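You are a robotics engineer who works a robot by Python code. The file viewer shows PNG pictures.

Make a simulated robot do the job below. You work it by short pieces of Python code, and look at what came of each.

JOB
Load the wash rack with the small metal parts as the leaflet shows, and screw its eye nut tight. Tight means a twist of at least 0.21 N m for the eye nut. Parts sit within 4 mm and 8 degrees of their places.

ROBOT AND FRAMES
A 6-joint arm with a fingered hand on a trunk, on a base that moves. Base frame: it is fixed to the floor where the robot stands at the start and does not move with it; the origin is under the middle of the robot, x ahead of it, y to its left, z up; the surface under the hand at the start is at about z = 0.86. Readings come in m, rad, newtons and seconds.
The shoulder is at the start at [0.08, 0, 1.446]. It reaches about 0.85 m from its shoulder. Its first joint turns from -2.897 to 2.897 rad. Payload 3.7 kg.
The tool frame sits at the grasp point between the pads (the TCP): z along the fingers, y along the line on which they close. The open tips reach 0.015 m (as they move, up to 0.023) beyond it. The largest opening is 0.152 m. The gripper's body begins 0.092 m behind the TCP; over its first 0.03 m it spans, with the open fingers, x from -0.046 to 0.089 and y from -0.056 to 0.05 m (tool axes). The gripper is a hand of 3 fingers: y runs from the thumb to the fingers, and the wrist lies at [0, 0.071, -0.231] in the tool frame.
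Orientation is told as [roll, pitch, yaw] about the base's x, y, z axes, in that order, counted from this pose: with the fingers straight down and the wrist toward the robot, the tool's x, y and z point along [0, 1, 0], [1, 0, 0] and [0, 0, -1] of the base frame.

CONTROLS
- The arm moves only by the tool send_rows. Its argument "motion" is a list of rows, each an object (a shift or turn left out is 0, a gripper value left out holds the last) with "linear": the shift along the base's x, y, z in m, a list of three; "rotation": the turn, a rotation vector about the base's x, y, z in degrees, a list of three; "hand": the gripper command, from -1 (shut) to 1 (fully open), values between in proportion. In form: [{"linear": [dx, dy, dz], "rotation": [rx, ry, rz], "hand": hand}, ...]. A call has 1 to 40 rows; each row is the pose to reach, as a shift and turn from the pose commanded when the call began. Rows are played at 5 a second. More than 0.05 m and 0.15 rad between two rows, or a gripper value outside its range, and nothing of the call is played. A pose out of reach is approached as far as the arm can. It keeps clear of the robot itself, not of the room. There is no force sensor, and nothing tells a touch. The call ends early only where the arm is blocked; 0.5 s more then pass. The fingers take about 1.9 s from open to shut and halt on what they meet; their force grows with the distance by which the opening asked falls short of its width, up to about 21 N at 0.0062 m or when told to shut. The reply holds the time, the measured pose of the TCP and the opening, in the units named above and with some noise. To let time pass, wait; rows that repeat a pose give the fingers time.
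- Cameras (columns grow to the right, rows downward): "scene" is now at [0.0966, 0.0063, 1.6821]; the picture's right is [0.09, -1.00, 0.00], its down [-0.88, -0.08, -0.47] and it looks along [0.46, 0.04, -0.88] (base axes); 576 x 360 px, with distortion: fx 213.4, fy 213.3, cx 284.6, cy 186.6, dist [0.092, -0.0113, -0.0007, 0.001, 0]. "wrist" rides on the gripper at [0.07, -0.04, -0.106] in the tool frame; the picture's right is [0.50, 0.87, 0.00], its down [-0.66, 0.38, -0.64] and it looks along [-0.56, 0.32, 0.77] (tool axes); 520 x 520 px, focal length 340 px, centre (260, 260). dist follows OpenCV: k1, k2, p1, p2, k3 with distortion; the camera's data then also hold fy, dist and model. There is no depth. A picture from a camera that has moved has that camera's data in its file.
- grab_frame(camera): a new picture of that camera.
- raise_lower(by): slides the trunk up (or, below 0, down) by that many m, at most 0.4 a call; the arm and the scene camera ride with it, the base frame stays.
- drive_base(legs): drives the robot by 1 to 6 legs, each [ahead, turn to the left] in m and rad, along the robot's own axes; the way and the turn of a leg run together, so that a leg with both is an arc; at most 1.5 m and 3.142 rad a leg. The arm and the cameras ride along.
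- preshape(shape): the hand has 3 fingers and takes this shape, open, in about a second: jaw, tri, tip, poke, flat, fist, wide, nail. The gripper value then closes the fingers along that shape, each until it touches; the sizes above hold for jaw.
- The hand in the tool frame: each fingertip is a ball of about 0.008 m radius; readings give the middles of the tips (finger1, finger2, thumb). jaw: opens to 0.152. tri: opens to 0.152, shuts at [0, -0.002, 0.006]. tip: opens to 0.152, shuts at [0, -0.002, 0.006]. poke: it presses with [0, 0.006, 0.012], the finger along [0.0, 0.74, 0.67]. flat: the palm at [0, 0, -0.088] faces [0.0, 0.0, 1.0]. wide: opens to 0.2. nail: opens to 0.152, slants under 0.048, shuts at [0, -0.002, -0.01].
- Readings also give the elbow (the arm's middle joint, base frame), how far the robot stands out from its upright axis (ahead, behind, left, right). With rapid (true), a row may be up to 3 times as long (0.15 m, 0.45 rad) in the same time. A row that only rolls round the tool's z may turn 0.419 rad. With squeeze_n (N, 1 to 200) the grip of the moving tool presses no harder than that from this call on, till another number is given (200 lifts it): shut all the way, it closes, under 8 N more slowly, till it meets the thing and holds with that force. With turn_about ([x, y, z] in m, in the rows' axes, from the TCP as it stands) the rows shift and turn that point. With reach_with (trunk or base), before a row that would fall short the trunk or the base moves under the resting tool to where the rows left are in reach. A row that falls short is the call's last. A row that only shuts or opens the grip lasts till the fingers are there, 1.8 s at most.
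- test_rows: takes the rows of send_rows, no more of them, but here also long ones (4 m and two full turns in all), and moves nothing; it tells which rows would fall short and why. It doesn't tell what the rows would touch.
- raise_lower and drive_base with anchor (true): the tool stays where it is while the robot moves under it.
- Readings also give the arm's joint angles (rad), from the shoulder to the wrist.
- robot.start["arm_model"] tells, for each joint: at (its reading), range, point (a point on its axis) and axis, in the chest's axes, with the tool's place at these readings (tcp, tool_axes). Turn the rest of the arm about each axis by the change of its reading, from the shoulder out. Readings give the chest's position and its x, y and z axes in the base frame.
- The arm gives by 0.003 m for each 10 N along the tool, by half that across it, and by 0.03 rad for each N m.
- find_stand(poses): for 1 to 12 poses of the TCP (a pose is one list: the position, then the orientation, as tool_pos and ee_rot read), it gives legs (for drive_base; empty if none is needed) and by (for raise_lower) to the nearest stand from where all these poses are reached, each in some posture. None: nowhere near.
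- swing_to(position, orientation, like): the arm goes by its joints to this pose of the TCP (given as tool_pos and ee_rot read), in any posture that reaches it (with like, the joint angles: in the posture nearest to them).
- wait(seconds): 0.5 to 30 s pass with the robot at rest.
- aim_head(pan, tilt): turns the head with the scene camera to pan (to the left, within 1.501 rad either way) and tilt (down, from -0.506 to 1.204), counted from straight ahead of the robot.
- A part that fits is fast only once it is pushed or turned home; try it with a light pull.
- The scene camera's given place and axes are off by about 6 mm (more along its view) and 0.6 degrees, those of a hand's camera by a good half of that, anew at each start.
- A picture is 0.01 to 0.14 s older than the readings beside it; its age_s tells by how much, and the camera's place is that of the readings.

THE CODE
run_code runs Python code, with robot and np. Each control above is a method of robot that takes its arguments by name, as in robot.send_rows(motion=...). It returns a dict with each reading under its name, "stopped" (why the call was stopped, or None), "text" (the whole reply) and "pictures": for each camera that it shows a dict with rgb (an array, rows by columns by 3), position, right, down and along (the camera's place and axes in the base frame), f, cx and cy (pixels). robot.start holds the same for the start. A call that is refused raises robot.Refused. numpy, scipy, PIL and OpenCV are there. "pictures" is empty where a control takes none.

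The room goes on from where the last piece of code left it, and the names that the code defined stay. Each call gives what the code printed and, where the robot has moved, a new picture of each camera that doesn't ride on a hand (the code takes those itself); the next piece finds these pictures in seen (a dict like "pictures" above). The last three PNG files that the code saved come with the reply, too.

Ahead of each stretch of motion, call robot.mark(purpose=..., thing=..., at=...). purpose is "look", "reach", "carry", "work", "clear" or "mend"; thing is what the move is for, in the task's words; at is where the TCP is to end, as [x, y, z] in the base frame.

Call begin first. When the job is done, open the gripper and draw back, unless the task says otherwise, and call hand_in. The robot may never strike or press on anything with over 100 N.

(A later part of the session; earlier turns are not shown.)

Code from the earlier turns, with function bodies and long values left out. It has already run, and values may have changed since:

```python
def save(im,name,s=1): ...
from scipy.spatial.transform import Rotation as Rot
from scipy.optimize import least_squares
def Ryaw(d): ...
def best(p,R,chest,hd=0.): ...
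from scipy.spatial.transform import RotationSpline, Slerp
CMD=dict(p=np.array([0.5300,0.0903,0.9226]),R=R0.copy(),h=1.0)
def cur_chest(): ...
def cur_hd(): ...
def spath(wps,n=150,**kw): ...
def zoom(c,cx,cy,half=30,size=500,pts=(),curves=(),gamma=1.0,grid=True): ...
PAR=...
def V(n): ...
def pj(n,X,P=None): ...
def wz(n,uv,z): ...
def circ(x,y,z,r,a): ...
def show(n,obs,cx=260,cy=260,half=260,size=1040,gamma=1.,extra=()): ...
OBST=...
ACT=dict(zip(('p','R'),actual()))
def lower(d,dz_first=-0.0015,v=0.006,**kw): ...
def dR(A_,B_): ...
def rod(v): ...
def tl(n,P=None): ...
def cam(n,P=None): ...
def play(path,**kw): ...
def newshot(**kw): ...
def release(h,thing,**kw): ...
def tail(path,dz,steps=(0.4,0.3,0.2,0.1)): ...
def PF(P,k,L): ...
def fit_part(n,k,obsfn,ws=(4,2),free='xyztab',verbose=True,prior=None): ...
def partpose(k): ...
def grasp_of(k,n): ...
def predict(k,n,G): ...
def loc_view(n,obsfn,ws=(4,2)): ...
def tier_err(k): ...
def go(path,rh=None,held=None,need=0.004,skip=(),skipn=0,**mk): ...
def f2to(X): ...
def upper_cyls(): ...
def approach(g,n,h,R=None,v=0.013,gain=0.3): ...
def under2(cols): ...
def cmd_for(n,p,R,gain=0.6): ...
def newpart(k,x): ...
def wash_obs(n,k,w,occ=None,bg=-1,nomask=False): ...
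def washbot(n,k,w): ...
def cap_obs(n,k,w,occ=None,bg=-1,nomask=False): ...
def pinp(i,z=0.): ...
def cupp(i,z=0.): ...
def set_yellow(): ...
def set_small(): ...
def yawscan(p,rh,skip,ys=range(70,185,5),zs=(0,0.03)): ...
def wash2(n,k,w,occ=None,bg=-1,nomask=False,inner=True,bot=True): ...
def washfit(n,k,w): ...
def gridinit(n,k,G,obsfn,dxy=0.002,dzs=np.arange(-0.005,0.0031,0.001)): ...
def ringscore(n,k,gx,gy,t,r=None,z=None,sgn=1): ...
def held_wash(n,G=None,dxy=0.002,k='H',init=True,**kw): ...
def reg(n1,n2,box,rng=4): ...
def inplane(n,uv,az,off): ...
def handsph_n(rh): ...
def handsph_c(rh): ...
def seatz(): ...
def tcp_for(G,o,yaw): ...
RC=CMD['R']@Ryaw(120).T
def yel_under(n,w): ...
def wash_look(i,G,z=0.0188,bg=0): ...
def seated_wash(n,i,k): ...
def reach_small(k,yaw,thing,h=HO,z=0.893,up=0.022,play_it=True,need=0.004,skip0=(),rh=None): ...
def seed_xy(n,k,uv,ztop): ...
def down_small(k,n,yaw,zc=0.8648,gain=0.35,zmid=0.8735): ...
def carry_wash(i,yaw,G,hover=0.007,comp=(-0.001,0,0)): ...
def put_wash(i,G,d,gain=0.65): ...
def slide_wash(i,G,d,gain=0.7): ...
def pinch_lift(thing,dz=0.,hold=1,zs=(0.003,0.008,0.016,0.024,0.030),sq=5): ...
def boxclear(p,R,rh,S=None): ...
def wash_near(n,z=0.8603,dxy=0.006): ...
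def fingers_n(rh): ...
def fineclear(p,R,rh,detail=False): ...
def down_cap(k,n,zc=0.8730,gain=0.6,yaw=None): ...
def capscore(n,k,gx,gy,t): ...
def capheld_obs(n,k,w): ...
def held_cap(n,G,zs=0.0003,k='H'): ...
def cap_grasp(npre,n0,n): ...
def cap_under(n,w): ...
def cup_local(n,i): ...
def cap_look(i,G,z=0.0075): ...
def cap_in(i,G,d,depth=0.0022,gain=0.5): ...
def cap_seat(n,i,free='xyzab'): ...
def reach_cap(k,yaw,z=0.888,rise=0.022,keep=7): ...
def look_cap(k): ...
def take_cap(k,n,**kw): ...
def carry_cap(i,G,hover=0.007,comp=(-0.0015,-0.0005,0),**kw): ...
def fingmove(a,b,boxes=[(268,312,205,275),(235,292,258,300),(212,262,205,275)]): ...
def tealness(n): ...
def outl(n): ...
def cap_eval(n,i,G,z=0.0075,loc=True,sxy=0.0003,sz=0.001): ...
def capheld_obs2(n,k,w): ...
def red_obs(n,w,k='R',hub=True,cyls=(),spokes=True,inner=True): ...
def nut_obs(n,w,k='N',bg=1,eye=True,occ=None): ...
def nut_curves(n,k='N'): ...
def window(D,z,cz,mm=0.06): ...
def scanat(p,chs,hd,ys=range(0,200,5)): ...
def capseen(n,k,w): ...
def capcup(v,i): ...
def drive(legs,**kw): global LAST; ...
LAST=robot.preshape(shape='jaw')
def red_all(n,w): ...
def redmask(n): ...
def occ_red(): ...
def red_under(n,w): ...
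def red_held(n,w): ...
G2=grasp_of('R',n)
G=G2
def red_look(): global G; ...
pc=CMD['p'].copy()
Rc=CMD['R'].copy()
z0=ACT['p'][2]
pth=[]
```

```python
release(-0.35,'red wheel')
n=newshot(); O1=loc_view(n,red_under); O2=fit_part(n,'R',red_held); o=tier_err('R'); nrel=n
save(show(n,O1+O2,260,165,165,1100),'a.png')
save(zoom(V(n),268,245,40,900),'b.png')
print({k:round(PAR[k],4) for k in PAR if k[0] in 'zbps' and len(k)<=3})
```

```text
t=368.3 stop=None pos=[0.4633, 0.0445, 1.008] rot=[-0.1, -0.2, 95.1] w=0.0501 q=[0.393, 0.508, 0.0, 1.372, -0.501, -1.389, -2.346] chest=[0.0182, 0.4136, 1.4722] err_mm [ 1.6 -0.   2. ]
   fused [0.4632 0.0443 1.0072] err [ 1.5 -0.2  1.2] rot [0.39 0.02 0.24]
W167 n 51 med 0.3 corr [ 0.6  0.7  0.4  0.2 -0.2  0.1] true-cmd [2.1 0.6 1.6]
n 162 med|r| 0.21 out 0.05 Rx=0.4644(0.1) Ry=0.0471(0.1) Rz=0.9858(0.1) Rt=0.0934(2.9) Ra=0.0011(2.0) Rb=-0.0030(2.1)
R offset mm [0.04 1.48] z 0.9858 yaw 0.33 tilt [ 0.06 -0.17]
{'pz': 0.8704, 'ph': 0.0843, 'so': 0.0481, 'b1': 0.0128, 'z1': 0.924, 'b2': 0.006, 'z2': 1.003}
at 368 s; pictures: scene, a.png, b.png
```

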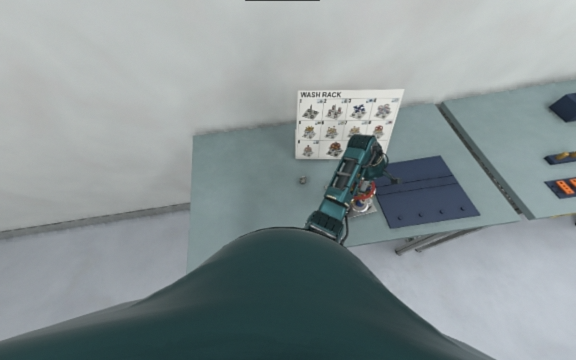

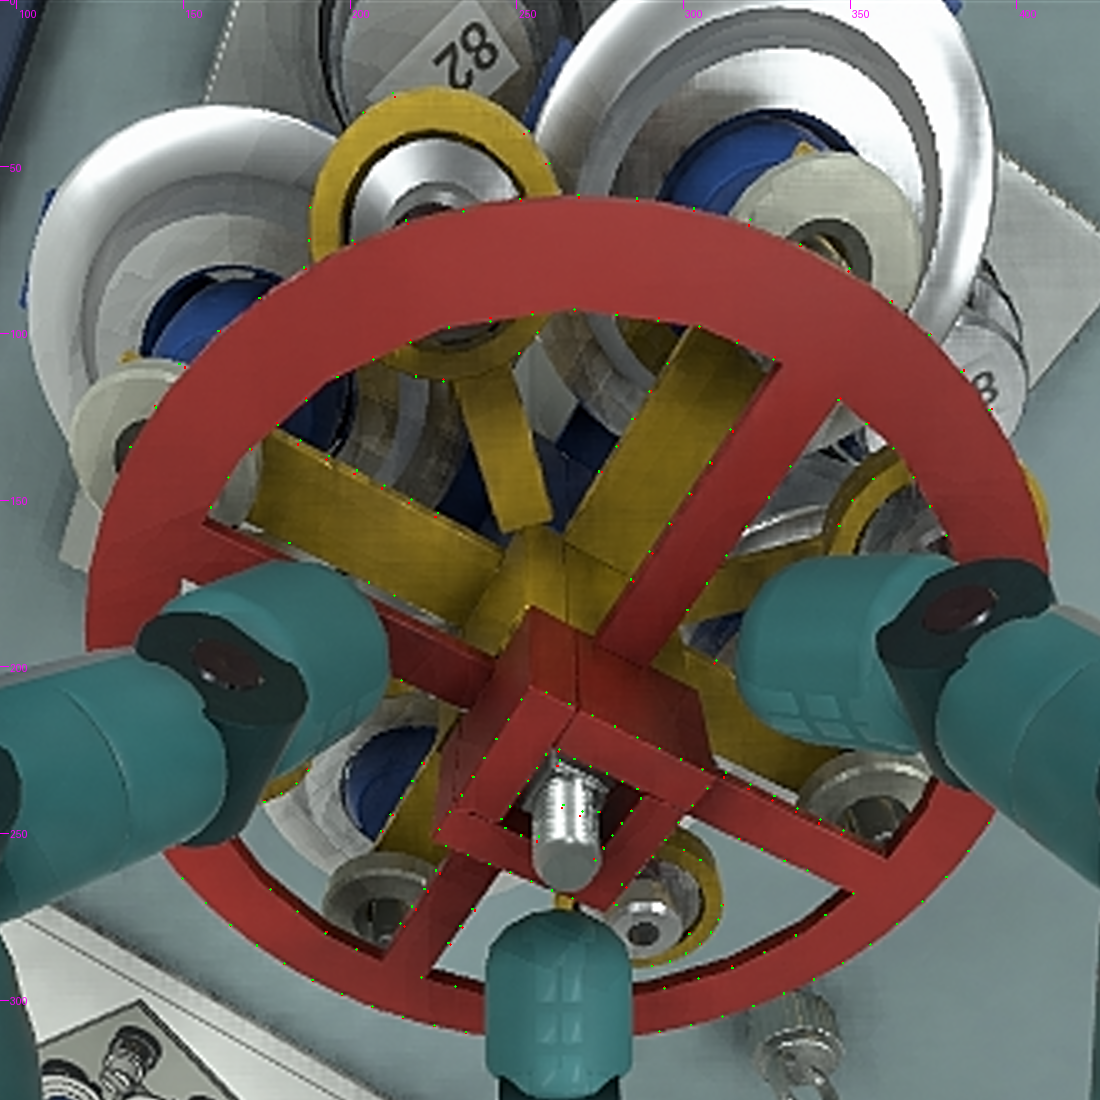

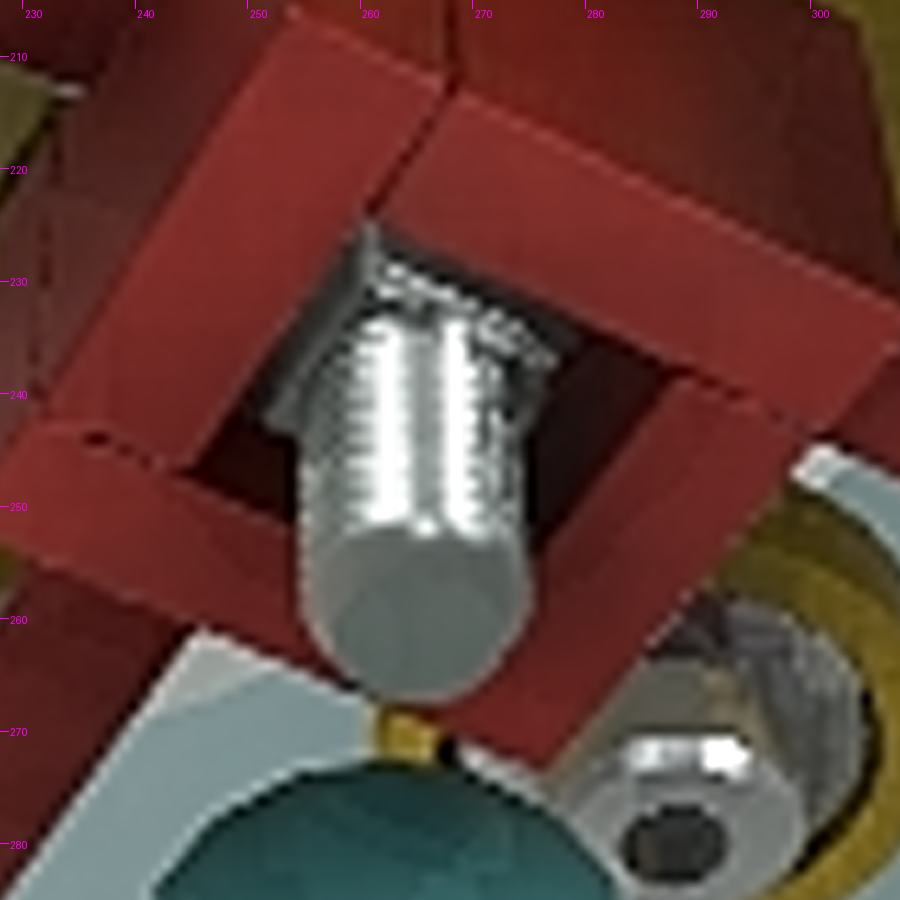

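```python
print(wz(n,(265.1,261.3),1.0187), PAR['rx'],PAR['ry'])
OBST['red']=[(PAR['rx'],PAR['ry'],0.0642,0.986,0.990),(PAR['rx'],PAR['ry'],0.0185,0.986,1.0068)]
print({k:round(PAR[k],4) for k in PAR if k[0]=='N'})
S=handsph_c(0.0228); rr=np.hypot(S[:,0],S[:,1]); zz=0.017-S[:,2]
m=(zz<0.07); print(np.c_[rr,zz,S[:,3],np.degrees(np.arctan2(S[:,1],S[:,0]))][m].round(4))
AM_=robot.start['arm_model']; print(AM_)
```

```text
[0.464  0.046  1.0187] 0.46432247221565426 0.04566377734693101
{'Nx': 0.5843, 'Ny': 0.2277, 'Nz': 0.86, 'Nt': np.float64(1.501), 'Na': 0.0, 'Nb': 0.0, 'Nr': 0.0148, 'Nh': 0.016, 'Nr2': 0.0125, 'Nh2': 0.019, 'NE': 0.0125, 'Ne': 0.0022, 'NEz': 0.0315}
[[  0.023    0.012    0.0095 -90.    ]
 [  0.026    0.017    0.01   -90.    ]
 [  0.0291   0.022    0.0105 -90.    ]
 [  0.0321   0.027    0.011  -90.    ]
 [  0.0352   0.032    0.0115 -90.    ]
 [  0.0397   0.0398   0.0118 -90.    ]
 [  0.0442   0.0475   0.012  -90.    ]
 [  0.0487   0.0553   0.0122 -90.    ]
 [  0.0532   0.063    0.0125 -90.    ]
 [  0.023    0.012    0.0095  30.    ]
 [  0.026    0.017    0.01    30.    ]
 [  0.0291   0.022    0.0105  30.    ]
 [  0.0321   0.027    0.011   30.    ]
 [  0.0352   0.032    0.0115  30.    ]
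 [  0.0397   0.0398   0.0118  30.    ]
 [  0.0442   0.0475   0.012   30.    ]
 [  0.0487   0.0553   0.0122  30.    ]
 [  0.0532   0.063    0.0125  30.    ]
 [  0.023    0.012    0.0095 150.    ]
 [  0.026    0.017    0.01   150.    ]
 [  0.0291   0.022    0.0105 150.    ]
 [  0.0321   0.027    0.011  150.    ]
 [  0.0352   0.032    0.0115 150.    ]
 [  0.0397   0.0398   0.0118 150.    ]
 [  0.0442   0.0475   0.012  150.    ]
 [  0.0487   0.0553   0.0122 150.    ]
 [  0.0532   0.063    0.0125 150.    ]]
{'at': [-0.17209, 0.86551, 0.0, 0.45658, 0.12182, -2.0101, 0.18448], 'range': [[-2.86234, 2.86234], [-1.15192, 2.16421], [0.0, 0.0], [0.03491, 2.56563], [-2.86234, 2.86234], [-2.00713, 0.95993], [-3.00197, 3.00197]], 'point': [[0.0799, -0.0001, 0.0983], [0.0799, 0.0, 0.0001], [0.1567, 0.0133, -0.0663], [0.3584, 0.0484, -0.1945], [0.4298, 0.0608, -0.2491], [0.5998, 0.0903, -0.2929], [0.5548, 0.0903, -0.3465]], 'axis': [[0.0, 0.0, -1.0], [0.1713, -0.9852, 0.0], [0.0, 0.0, 0.0], [0.1713, -0.9852, 0.0], [0.9549, 0.166, -0.2461], [0.1405, -0.983, -0.1179], [-0.6427, 0.0, -0.7661]], 'slides': [False, False, False, False, False, False, False], 'tcp': [0.5291, 0.0903, -0.5234], 'tool_axes': [[0.0, 1.0, 0.0], [1.0, 0.0, 0.0001], [0.0001, 0.0, -1.0]]}
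at 368 s; pictures: none, as the robot has not moved
```

```python
print('nut',yawscan(np.array([0.5843,0.2277,0.877]),0.032,('nut',),ys=range(90,170,5),zs=(0,0.04)))
print('stud',scanat([PAR['rx'],PAR['ry'],1.03],cur_chest(),cur_hd(),range(0,200,5)))
print('stud',scanat([PAR['rx'],PAR['ry'],1.018],cur_chest(),cur_hd(),range(0,200,5)))
ch=cur_chest(); print(ch,cur_hd())
for dzc in (0,-0.1,-0.2):
  for rad in (0.3,0.38,0.46,0.54,0.62,0.70):
    chs=np.array([0,0,1.4732+dzc]); ys=list(range(-180,180,6)); res=[best(np.array([0.08+rad,0,1.022]),Ryaw(y),chs,0.) for y in ys]
    print(dzc,rad,''.join(('#' if q[0][6]<0 else '+') if q[1]>0.03 else '.' for q in res))
```

```text
nut 105:72/0.13 110:70/0.23 115:69/0.31 120:69/0.36 125:68/0.41 130:65/0.45 135:63/0.48 140:62/0.41 145:60/0.28 150:59/0.16
stud 30:0.06 35:0.09 40:0.12 45:0.16 50:0.20 55:0.24 60:0.28 65:0.32 70:0.36 75:0.40 80:0.44 85:0.48 90:0.51 95:0.55 100:0.54 105:0.45 110:0.36 115:0.27 120:0.18 125:0.08
stud 20:0.04 25:0.06 30:0.09 35:0.12 40:0.16 45:0.19 50:0.23 55:0.27 60:0.31 65:0.35 70:0.39 75:0.43 80:0.47 85:0.51 90:0.55 95:0.58 100:0.55 105:0.46 110:0.37 115:0.28 120:0.19 125:0.09
[0.0182 0.4136 1.4722] -0.26312100227813967
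0 0.3 ..+++++++++++...................................###########.
0 0.38 ..++++++++++++.................................############.
0 0.46 ..+++++++++++++++...........................###############.
0 0.54 ..++++++++++++++++.........................################.
0 0.62 ..++++.................................................####.
0 0.7 ............................................................
-0.1 0.3 ...+.....................................................#..
-0.1 0.38 ...+++++.............................................#####..
-0.1 0.46 ...+++++++++.....................................#########..
-0.1 0.54 ..++++++++++++++.............................##############.
-0.1 0.62 ..+++++++++.......................................#########.
-0.1 0.7 ............................................................
-0.2 0.3 ............................................................
-0.2 0.38 ............................................................
-0.2 0.46 ............................................................
-0.2 0.54 ...+++++++++.....................................#########..
-0.2 0.62 ..+++++++++++...................................###########.
-0.2 0.7 ............................................................
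at 368 s; pictures: none, as the robot has not moved
```

```python
pc=CMD['p'].copy(); Rc=CMD['R'].copy(); hN=-0.35
pe=np.array([PAR['Nx']-0.001,PAR['Ny']+0.0005,0.905]); Re=RC@Ryaw(120)
sl=Slerp([0,1],Rot.from_matrix(np.array([Rc,Re])))
wp=[(pc+[0.0,0.001,0.022],Rc,hN),(pc+[0.008,0.022,0.048],sl(0.12).as_matrix(),hN),(np.array([0.525,0.150,1.035]),sl(0.6).as_matrix(),hN),(np.array([0.578,0.220,0.965]),sl(0.97).as_matrix(),hN),(pe+[0,0,0.022],Re,hN)]
path=tail(spath(wp,v=0.034),0.022,(0.45,0.3,0.17,0.08))
ok=go(path,need=0.004,skipn=2,purpose='reach',thing='eye nut',at=[PAR['Nx'],PAR['Ny'],0.877])
if ok:
    n=newshot(); save(zoom(V(n),260,210,110,1000,curves=nut_curves(n)),'a.png')
```

```text
rows 18 min margin 0.46 max dq 0.11
clear [1, 12, 19, 21, 23, 37, 39, 50, 70, 90, 54, 32, 18, 12, 7, 7, 7, 7] lag min 6.6
t=372.2 stop=None pos=[0.5849, 0.227, 0.9081] rot=[-0.1, -0.3, 119.7] w=0.0504 q=[-0.033, 0.56, 0.0, 0.895, -0.578, -1.021, -2.121] chest=[0.0182, 0.4138, 1.4722] err_mm [ 1.6 -1.2  3.1]
   fused [0.5846 0.2269 0.9069] err [ 1.2 -1.3  1.9] rot [ 0.36  0.   -0.06]
at 372 s; pictures: scene, a.png
```

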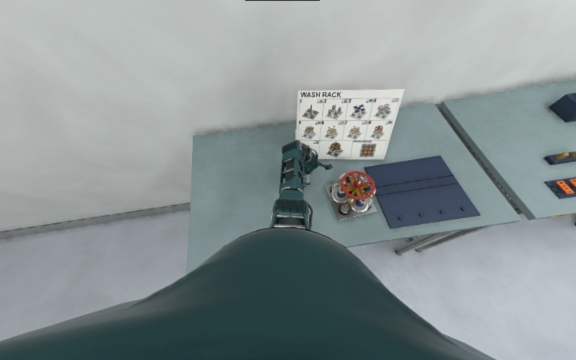

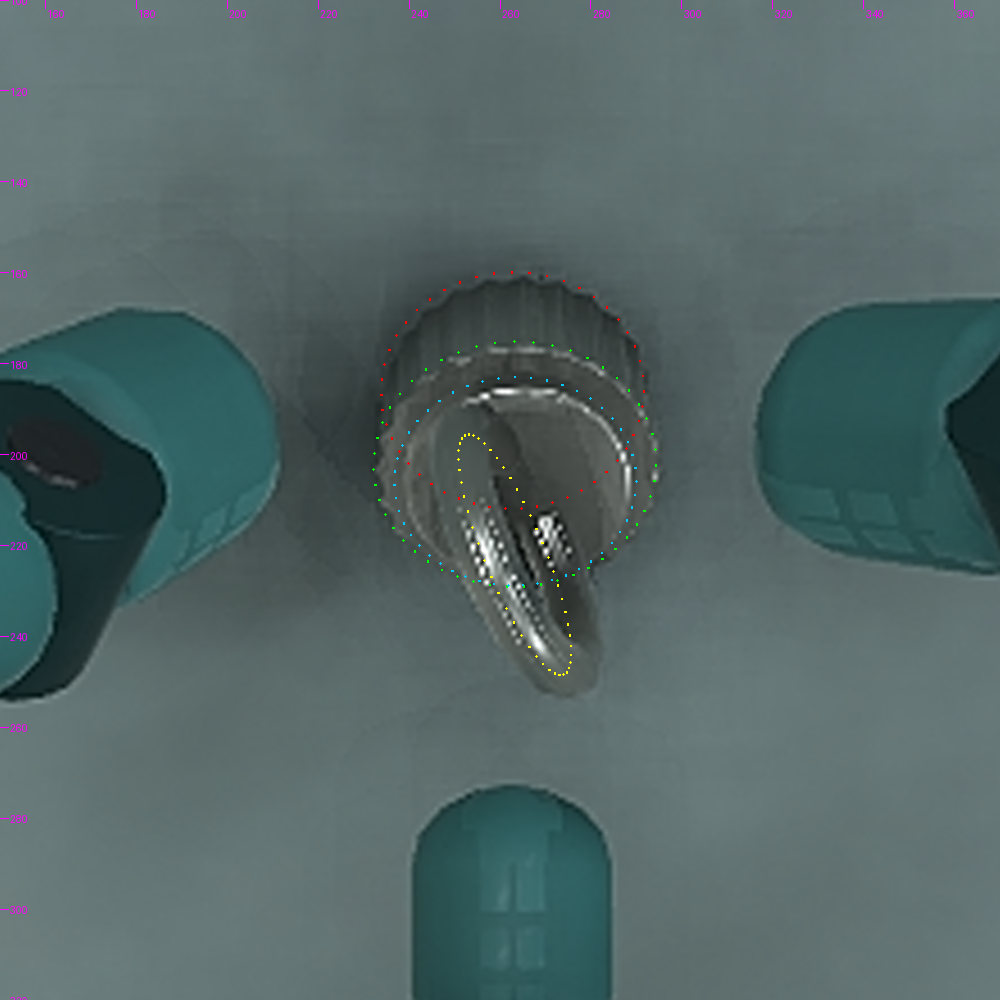

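```python
nN0=n
def stretch(im,lo,hi): return np.clip((im.astype(float)-lo)/(hi-lo)*255,0,255)
z=zoom(V(n),264,207,55,1100)
save(stretch(z,40,150),'a.png')
```

```text
at 372 s; pictures: a.png
```

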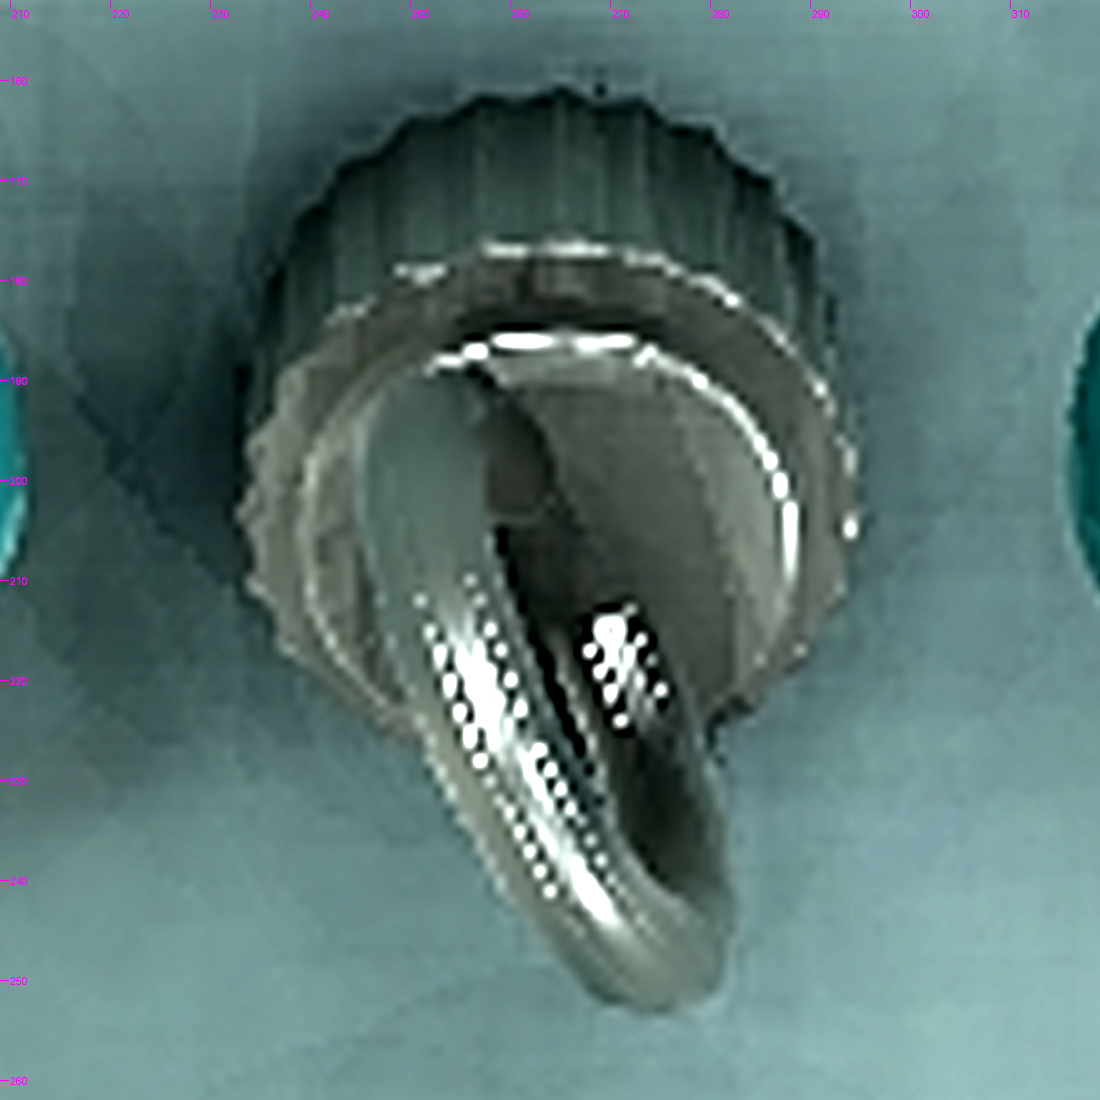

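```python
TT=np.linspace(0,2*np.pi,720)
def nut_res(n,pts,P):
    out=[]; o_=cam(n)[0]
    for key,(zf,rf) in dict(bot=(0,P['Nr']),top=(P['Nh'],P['Nr']),boss=(P['Nh2'],P['Nr2'])).items():
        if key in pts:
            uv=pj(n,PF(P,'N',circ(0,0,zf,rf,TT))); cen=uv.mean(0)
            for q in np.array(pts[key],float):
                i=np.argmin(np.linalg.norm(uv-q,axis=1)); t=uv[(i+1)%719]-uv[(i-1)%719]; t/=np.linalg.norm(t); out.append(np.cross(t,q-uv[i]))
    if 'side' in pts:
        a_,b_=PF(P,'N',np.array([[0,0,0.],[0,0,0.02]])); ax=(b_-a_)/0.02
        for q in pts['side']:
            d_=wz(n,q,o_[2]-0.1)-o_; d_/=np.linalg.norm(d_); nn=np.cross(d_,ax); nn/=np.linalg.norm(nn)
            out.append((abs((a_-o_)@nn)-P['Nr'])*340/np.linalg.norm(b_-o_))
    if 'eye' in pts:
        X=PF(P,'N',np.c_[P['NE']*np.cos(TT),0*TT,P['NEz']+P['NE']*np.sin(TT)])-o_
        for q in pts['eye']:
            d_=wz(n,q,o_[2]-0.1)-o_; d_/=np.linalg.norm(d_); dd=np.linalg.norm(np.cross(X,d_),axis=1); i=dd.argmin()
            out.append((dd[i]-P['Ne'])*340/np.linalg.norm(X[i]))
    return np.array(out)
def nut_fit(data,free,prior={}):
    x0_=np.array([PAR[k] for k in free],float)
    def F_(x):
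        P=dict(PAR); P.update(zip(free,x)); return np.r_[np.concatenate([nut_res(n,pts,P) for n,pts in data]),[(P[k]-m)/s*0.4 for k,(m,s) in prior.items()],(x-x0_)*1.0]
    s=least_squares(F_,x0_,x_scale='jac',diff_step=None,loss='soft_l1',f_scale=0.5); PAR.update(zip(free,map(float,s.x)))
    sd=np.sqrt(np.diag(np.linalg.pinv(s.jac.T@s.jac)))*0.4
    print('rms',np.sqrt(np.mean(s.fun**2)).round(2),' '.join(f'{k}={PAR[k]:.4f}({e*1e3:.1f})' for k,e in zip(free,sd)))
pts0=dict(bot=[(265,160.8),(257,161.2),(251,163.7),(245,167.2),(239,172.7),(273,162.1),(280,165.2),(286,170),(290,176),(235.5,179)],
 top=[(264,176.3),(251,178.6),(243,183),(275,178),(282,181.6),(288,186.8),(291.3,190.7),(294.4,198),(294.8,204.5),(233,204),(234,210),(237,216.5),(289.5,217),(294,210)],
 boss=[(264,185.7),(256.5,186.7),(271,185.9),(279,189.7),(284.2,194.3),(287.3,200),(288.4,205),(239,203),(240.7,213),(245,220),(286.7,215)],
 eye=[(244.7,200),(247,211),(250.7,224),(256,235),(262,244),(268,251),(274.5,253.3),(280.5,251),(282.3,243),(280.8,232),(278.5,222),(252,188.7),(246,193)])
nut_fit([(n,pts0)],['Nx','Ny','Nt','Nr','Nh','Nr2','Nh2','NE','Ne','NEz'])
print(np.degrees(PAR['Nt']), tl(n)[0]-partpose('N')[0])
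save(stretch(zoom(V(n),264,207,55,1100,curves=nut_curves(n)),40,150),'a.png')
```

```text
rms 0.27 Nx=0.5842(0.1) Ny=0.2282(0.1) Nt=1.5268(11.7) Nr=0.0147(0.1) Nh=0.0163(0.3) Nr2=0.0116(0.1) Nh2=0.0190(0.3) NE=0.0128(0.3) Ne=0.0025(0.2) NEz=0.0302(0.3)
87.47940001850502 [ 0.0003 -0.0013  0.0469]
at 372 s; pictures: a.png
```

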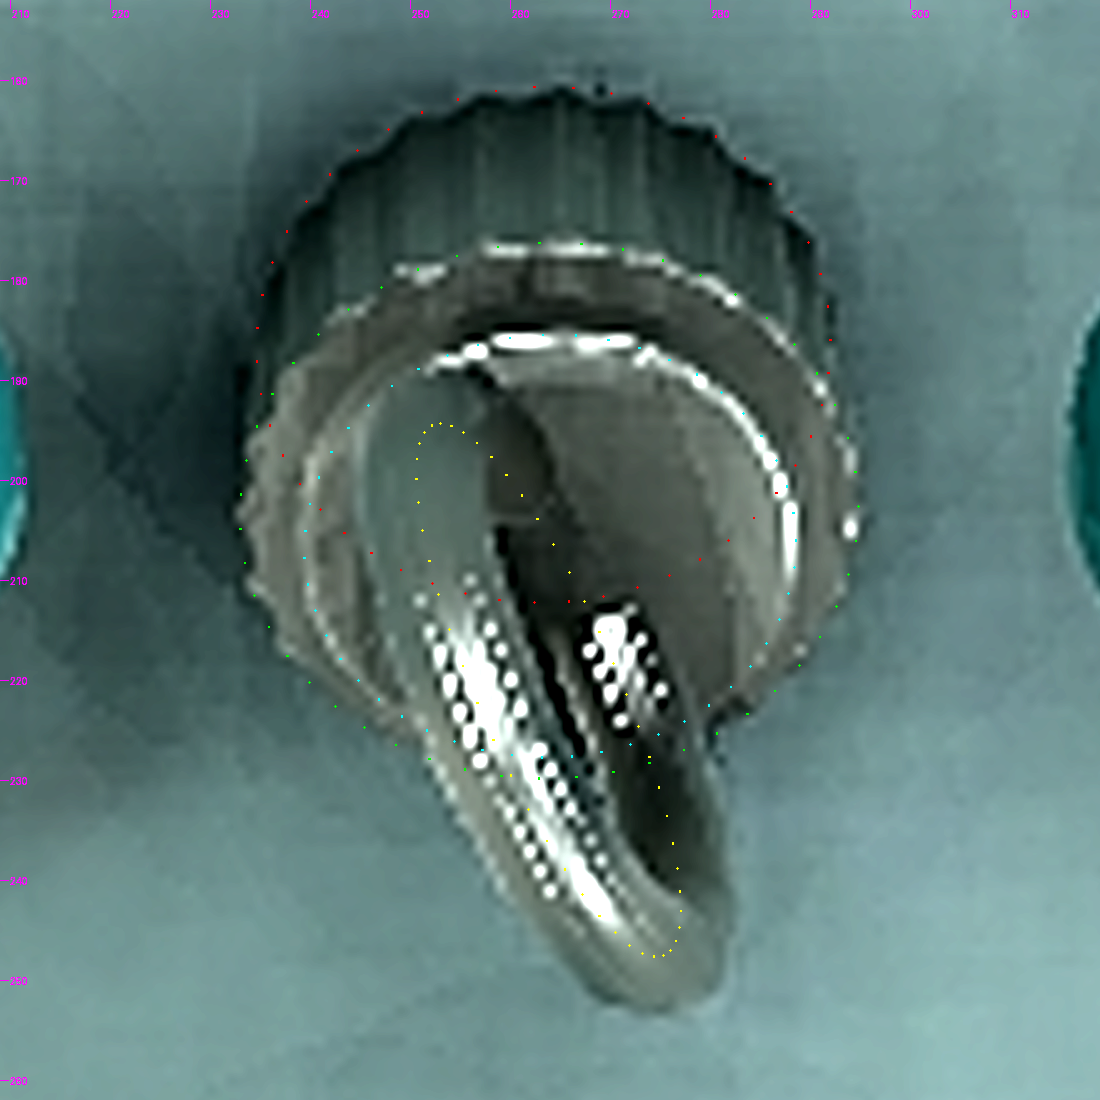

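```python
pc=CMD['p'].copy(); Rc=CMD['R'].copy(); dd_=np.array([-0.0002,0.0008,0])
play([(pc+dd_*min(1,f*1.5)-[0,0,0.0288*f],Rc,-0.35-0.05*f) for f in (0.3,0.6,0.8,0.93,1.0)])
n=newshot(); nN1=n; print(tl(n)[0]-partpose('N')[0])
save(stretch(zoom(V(n),262,232,60,1100,curves=nut_curves(n)),30,160),'a.png')
```

```text
t=373.5 stop=None pos=[0.5844, 0.2264, 0.8766] rot=[0.0, -0.3, 119.7] w=0.0447 q=[-0.035, 0.614, 0.0, 0.672, -0.649, -0.883, -1.998] chest=[0.0183, 0.4138, 1.4722] err_mm [ 1.3 -2.6  0.4]
   fused [0.5847 0.2264 0.8762] err [ 1.5 -2.7  0. ] rot [ 0.33  0.05 -0.09]
[ 0.0004 -0.0018  0.0162]
at 374 s; pictures: scene, a.png
```

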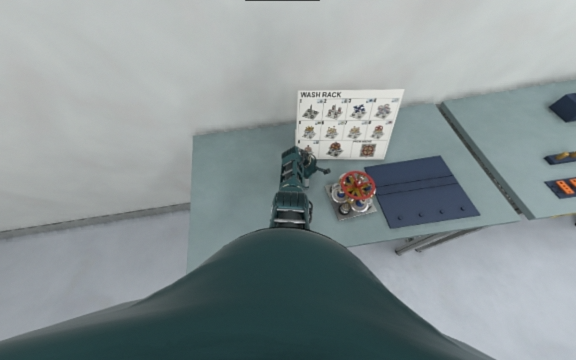

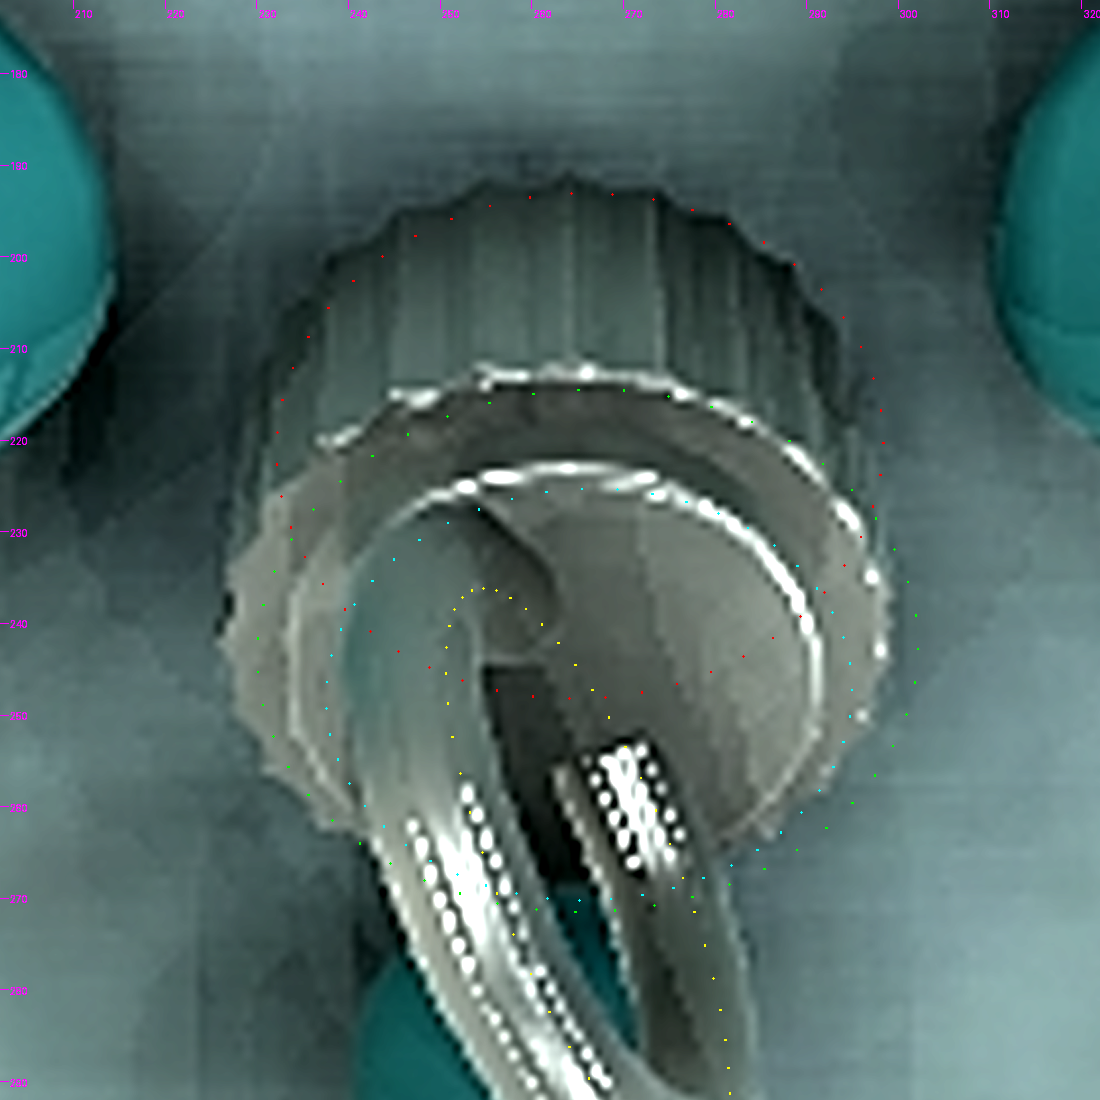

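```python
n=newshot(); print(LAST['fingertips']); print(tl(n)[0], tl(nN1)[0])
pts1=dict(bot=[(264,190.7),(255,191.3),(245,195.2),(237.5,200),(274,192.5),(282,196),(289,201),(293.5,208),(232,207.5)],
 top=[(266,212),(255,212.5),(245,214.7),(236.5,219.7),(276.5,214.5),(283.5,217.5),(289,221),(295,228),(298,235),(299,243),(297,250.5),(226,242),(226.5,234),(227.5,250),(231,256),(237,262),(286.5,262.5),(293,257)],
 boss=[(264,222.7),(256,223.7),(272,223.7),(279,227),(285,232),(290,239),(291.5,246),(291,252),(286,260),(233.5,245),(234.2,252),(238,258.5)],
 eye=[(239,243),(240.5,255),(245,270),(250,281),(255,290),(284.3,290),(282.5,279),(279.5,267),(249,226.5)])
sv=dict(PAR); nut_fit([(nN1,pts1)],['Nx','Ny','Nt']); print(tl(nN1)[0]-partpose('N')[0])
nut_fit([(nN1,pts1)],['Nx','Ny','Nz','Nt']); print(tl(nN1)[0]-partpose('N')[0])
save(stretch(zoom(V(n),262,245,70,1100,curves=nut_curves(nN1)),30,160),'a.png')
```

```text
[[0.0272, 0.0146, 0.0068], [-0.0268, 0.0157, 0.0059], [-0.0001, -0.0308, 0.0064]]
[0.5847 0.2264 0.8762] [0.5847 0.2264 0.8762]
rms 1.96 Nx=0.5850(0.0) Ny=0.2264(0.0) Nt=2.0397(15.3)
[-0.0004 -0.0001  0.0162]
rms 1.88 Nx=0.5846(0.1) Ny=0.2258(0.2) Nz=0.8611(0.3) Nt=2.0288(17.1)
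[0.     0.0006 0.0151]
at 374 s; pictures: a.png
```

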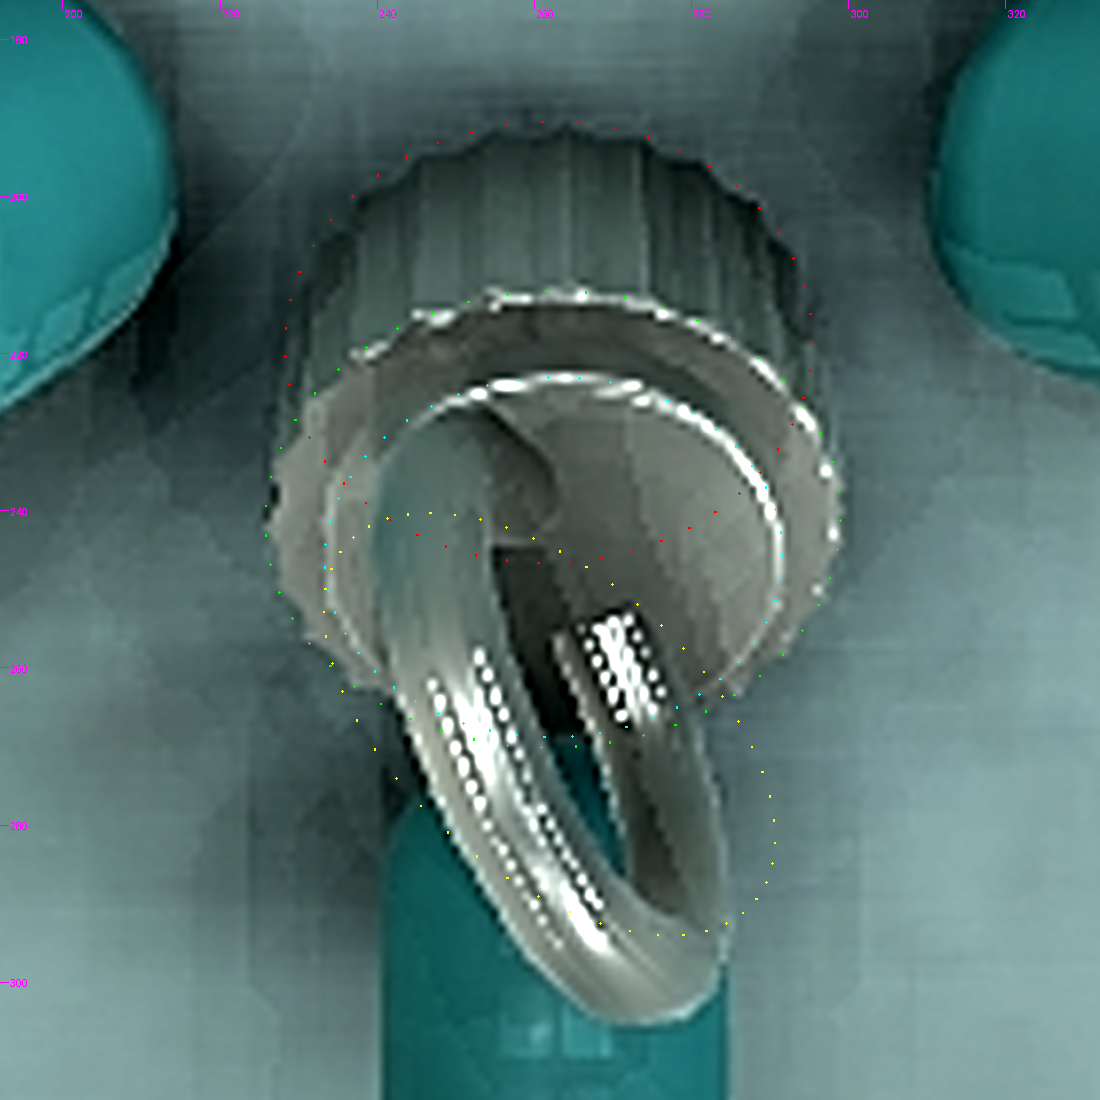

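```python
PAR.update(Nt=1.527,Nz=0.86,Nx=0.585,Ny=0.2264)
pts1['eye']+=[(262,298),(268,303.5),(274.5,305.3),(281,303),(284.5,297)]
nut_fit([(nN1,pts1)],['Nx','Ny','Nt']); print(tl(nN1)[0]-partpose('N')[0])
GN0=grasp_of('N',nN1)
pc=CMD['p'].copy(); Rc=CMD['R'].copy()
play([(pc,Rc,-1.0)],squeeze_n=12); n0=newshot(); print(LAST['fingertips'])
robot.mark(purpose='carry',thing='eye nut',at=(pc+[0,0,0.035]).tolist())
play([(pc+[0,0,z],Rc,-1.0) for z in (0.003,0.010,0.022,0.035)])
n=newshot(); print(LAST['fingertips']); predict('N',n,GN0); nN2=n
save(stretch(zoom(V(n),262,245,70,1100,curves=nut_curves(n)),30,160),'a.png')
```

```text
rms 0.48 Nx=0.5850(0.0) Ny=0.2265(0.1) Nt=1.5253(6.4)
[-0.0003 -0.0001  0.0162]
t=374.7 stop=None pos=[0.5844, 0.2265, 0.8764] rot=[0.0, -0.3, 119.7] w=0.0251 q=[-0.035, 0.613, 0.0, 0.672, -0.649, -0.883, -1.998] chest=[0.0186, 0.4138, 1.4722] err_mm [ 1.3 -2.5  0.2]
   fused [0.5846 0.2265 0.8759] err [ 1.5 -2.6 -0.3] rot [ 0.33  0.07 -0.08]
[[0.0178, 0.0097, 0.0059], [-0.0176, 0.0096, 0.0068], [0.0009, -0.02, 0.0063]]
t=375.9 stop=None pos=[0.584, 0.2283, 0.9119] rot=[-0.1, -0.2, 119.7] w=0.0249 q=[-0.037, 0.55, 0.0, 0.934, -0.572, -1.045, -2.133] chest=[0.0183, 0.4138, 1.4722] err_mm [ 0.9 -0.7  0.7]
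   fused [0.5842 0.2284 0.912 ] err [ 1.  -0.7  0.8] rot [ 0.33 -0.06 -0.11]
[[0.0178, 0.0097, 0.0059], [-0.0179, 0.0104, 0.0058], [0.0009, -0.02, 0.0063]]
at 376 s; pictures: scene, a.png
```

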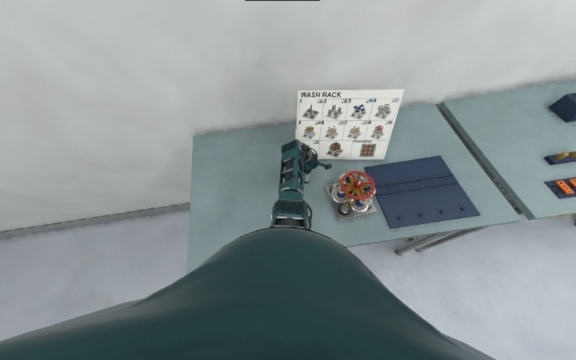

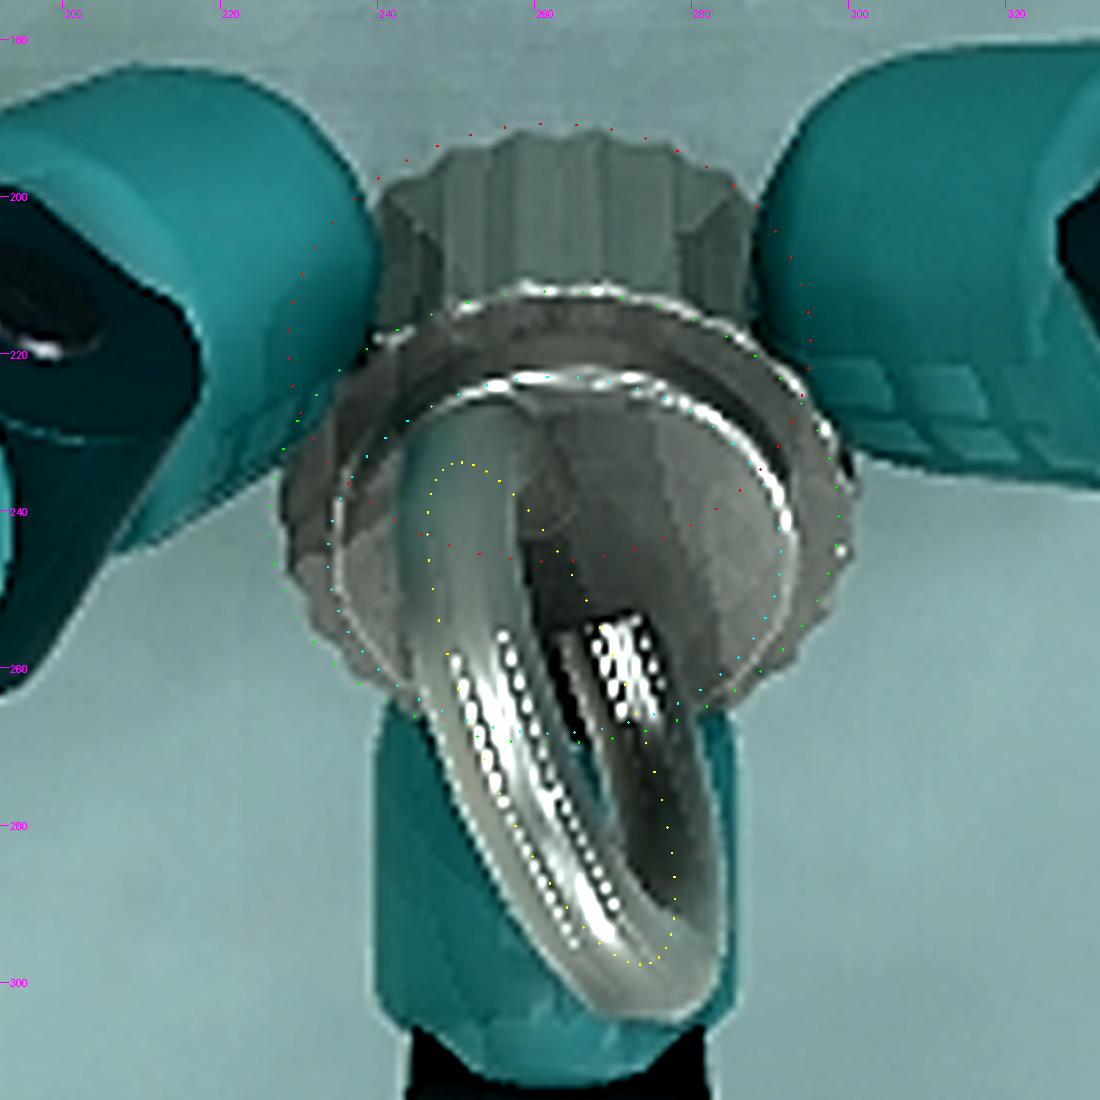

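```python
pts2=dict(bot=[(267.5,191.3),(258.5,191.3),(249.5,193.8),(242,198.2),(277.5,193.5),(285,198)],
top=[(259,211),(268.5,211.3),(251,213.3),(240,217.7),(278,214),(286,217.5),(294,223.5),(298,229),(301.5,237),(300,245),(298,253),(293.5,259.5),(285.5,264.5),(227.3,239),(228.5,247),(231.5,254.5),(237,261.5),(244.5,266)],
boss=[(261,222.7),(272,222.7),(255,223.8),(279,225.8),(284,228.5),(289.5,234.5),(292.7,241),(293,248),(291,255),(286,261.5),(235,242),(235,250),(239,257.5)],
eye=[(242.7,243),(243.8,255),(247,269),(252.5,283),(259,294),(267,302.5),(275,305),(281.5,302.5),(284.3,296),(284,285),(282,273),(253,225.8)])
# refine the shape on the standing view first
held_=({k:PAR[k] for k in ['Nx','Ny','Nz','Nt','Na','Nb']})
PAR.update(Nx=0.585,Ny=0.2265,Nz=0.86,Nt=1.525,Na=0.,Nb=0.)
nut_fit([(nN1,pts1)],['Nx','Ny','Nt','Nr','Nh','Nr2','Nh2','NE','Ne','NEz'])
PAR.update(held_)
nut_fit([(nN2,pts2)],['Nx','Ny','Nz','Nt','Na','Nb'])
GN=grasp_of('N',nN2); print('in hand',GN[0],'axis in tool',GN[1][:,2],'tilt',np.degrees([PAR['Na'],PAR['Nb']]))
save(stretch(zoom(V(n),262,245,70,1100,curves=nut_curves(n)),30,160),'a.png')
```

```text
rms 0.3 Nx=0.5851(0.1) Ny=0.2266(0.1) Nt=1.5467(10.2) Nr=0.0149(0.1) Nh=0.0162(0.2) Nr2=0.0117(0.1) Nh2=0.0190(0.2) NE=0.0138(0.3) Ne=0.0019(0.2) NEz=0.0300(0.2)
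rms 0.4 Nx=0.5839(0.1) Ny=0.2292(0.2) Nz=0.8961(0.2) Nt=1.5065(7.4) Na=0.0304(5.5) Nb=0.0011(3.7)
in hand [-0.0001  0.0008  0.0158] axis in tool [ 0.0104 -0.0226 -0.9997] tilt [1.7446 0.0602]
at 376 s; pictures: a.png
```

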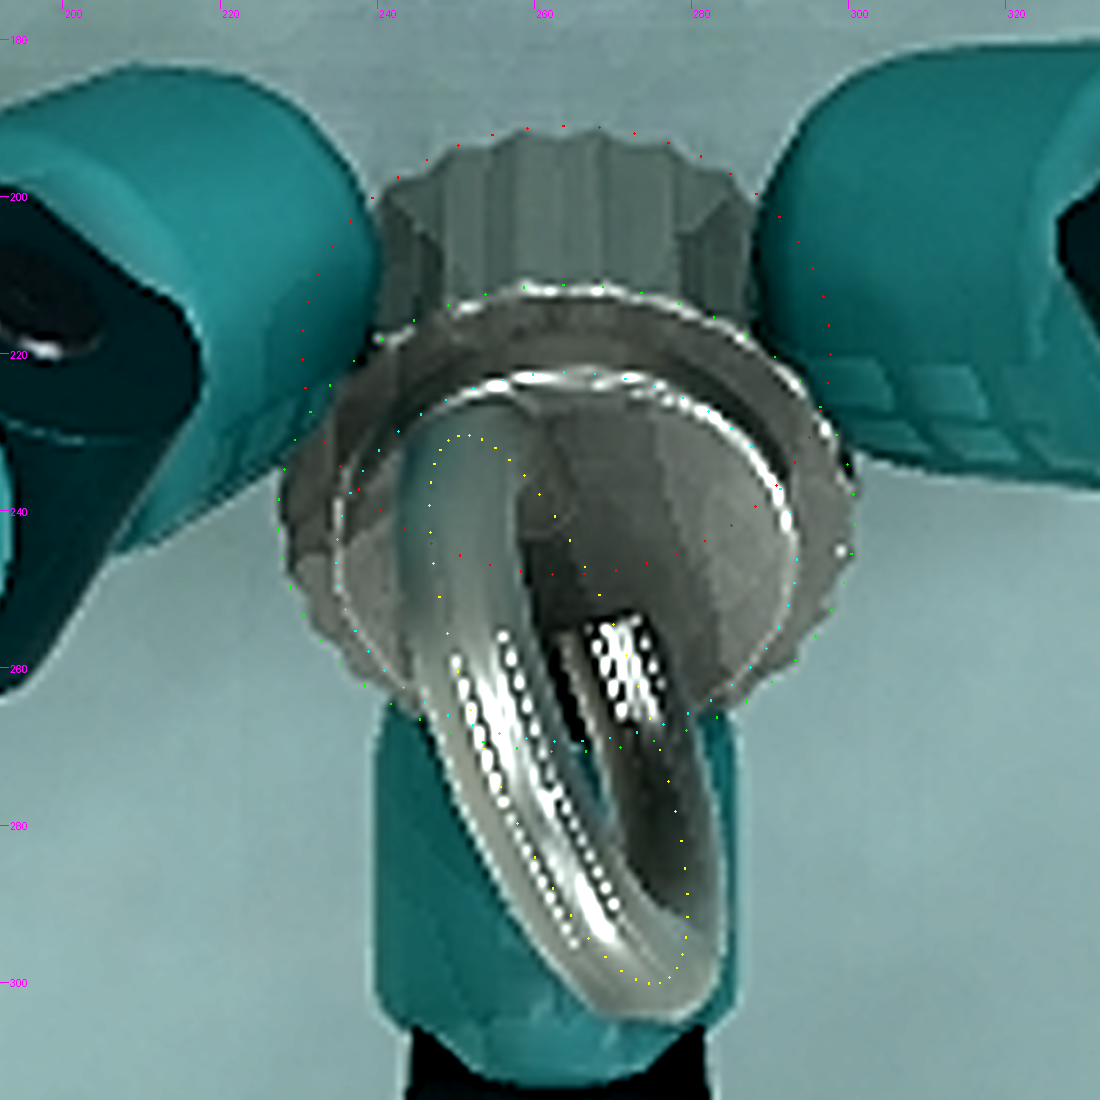

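```python
PAR.update(NE=0.0128,Ne=0.0025,NEz=0.0302,Nr=0.0148)
nut_fit([(nN2,pts2)],['Nx','Ny','Nz','Nt','Na','Nb']); GN=grasp_of('N',nN2); print('in hand',GN[0],'axis in tool',GN[1][:,2],'tilt',np.degrees([PAR['Na'],PAR['Nb']]))
OBST.pop('nut',None)
HELDN=np.array([[*(GN[0]+GN[1]@np.array([0.011*np.cos(a_),0.011*np.sin(a_),0.004])),0.004] for a_ in np.linspace(0,6.28,12)]+[[*(GN[0]+[0,0,-0.004]),0.004]])
STUD=np.array([0.4642,0.0459,1.0187])
Re=RC@Ryaw(120); pe=STUD+[0,0,0.009]-Ryaw(120)@GN[0]+[-0.0015,0.0006,0]
pc=CMD['p'].copy(); Rc=CMD['R'].copy()
wp=[(np.array([0.578,0.218,0.975]),Rc,-1.),(np.array([0.535,0.150,1.042]),Re,-1.),(np.array([0.478,0.068,1.058]),Re,-1.),(pe+[0,0,0.007],Re,-1.)]
path=tail(spath(wp,v=0.03),0.007,(0.55,0.3,0.15))
ok=go(path,rh=0.021,held=HELDN,need=0.005,purpose='carry',thing='eye nut',at=(STUD+[0,0,0.014]).tolist())
if ok: n=newshot(fn='a.png')
```

```text
rms 0.36 Nx=0.5838(0.1) Ny=0.2288(0.2) Nz=0.8966(0.2) Nt=1.4799(7.1) Na=0.0282(5.5) Nb=-0.0061(3.6)
in hand [0.0002 0.0005 0.0153] axis in tool [ 0.0155 -0.0171 -0.9997] tilt [ 1.616  -0.3494]
rows 16 min margin 0.16 max dq 0.12
clear [98, 107, 102, 101, 95, 80, 64, 51, 47, 39, 24, 18, 15, 11, 9, 8] lag min 7.9
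t=379.6 stop=None pos=[0.4653, 0.045, 1.0438] rot=[-0.1, -0.3, 119.7] w=0.0247 q=[0.445, 0.49, 0.0, 1.543, -0.218, -1.374, -2.827] chest=[0.0183, 0.4136, 1.4722] err_mm [ 2.2 -1.2  0.8]
   fused [0.4649 0.0452 1.0435] err [ 1.8 -1.   0.5] rot [ 0.37 -0.   -0.08]
at 380 s; pictures: scene, a.png
```

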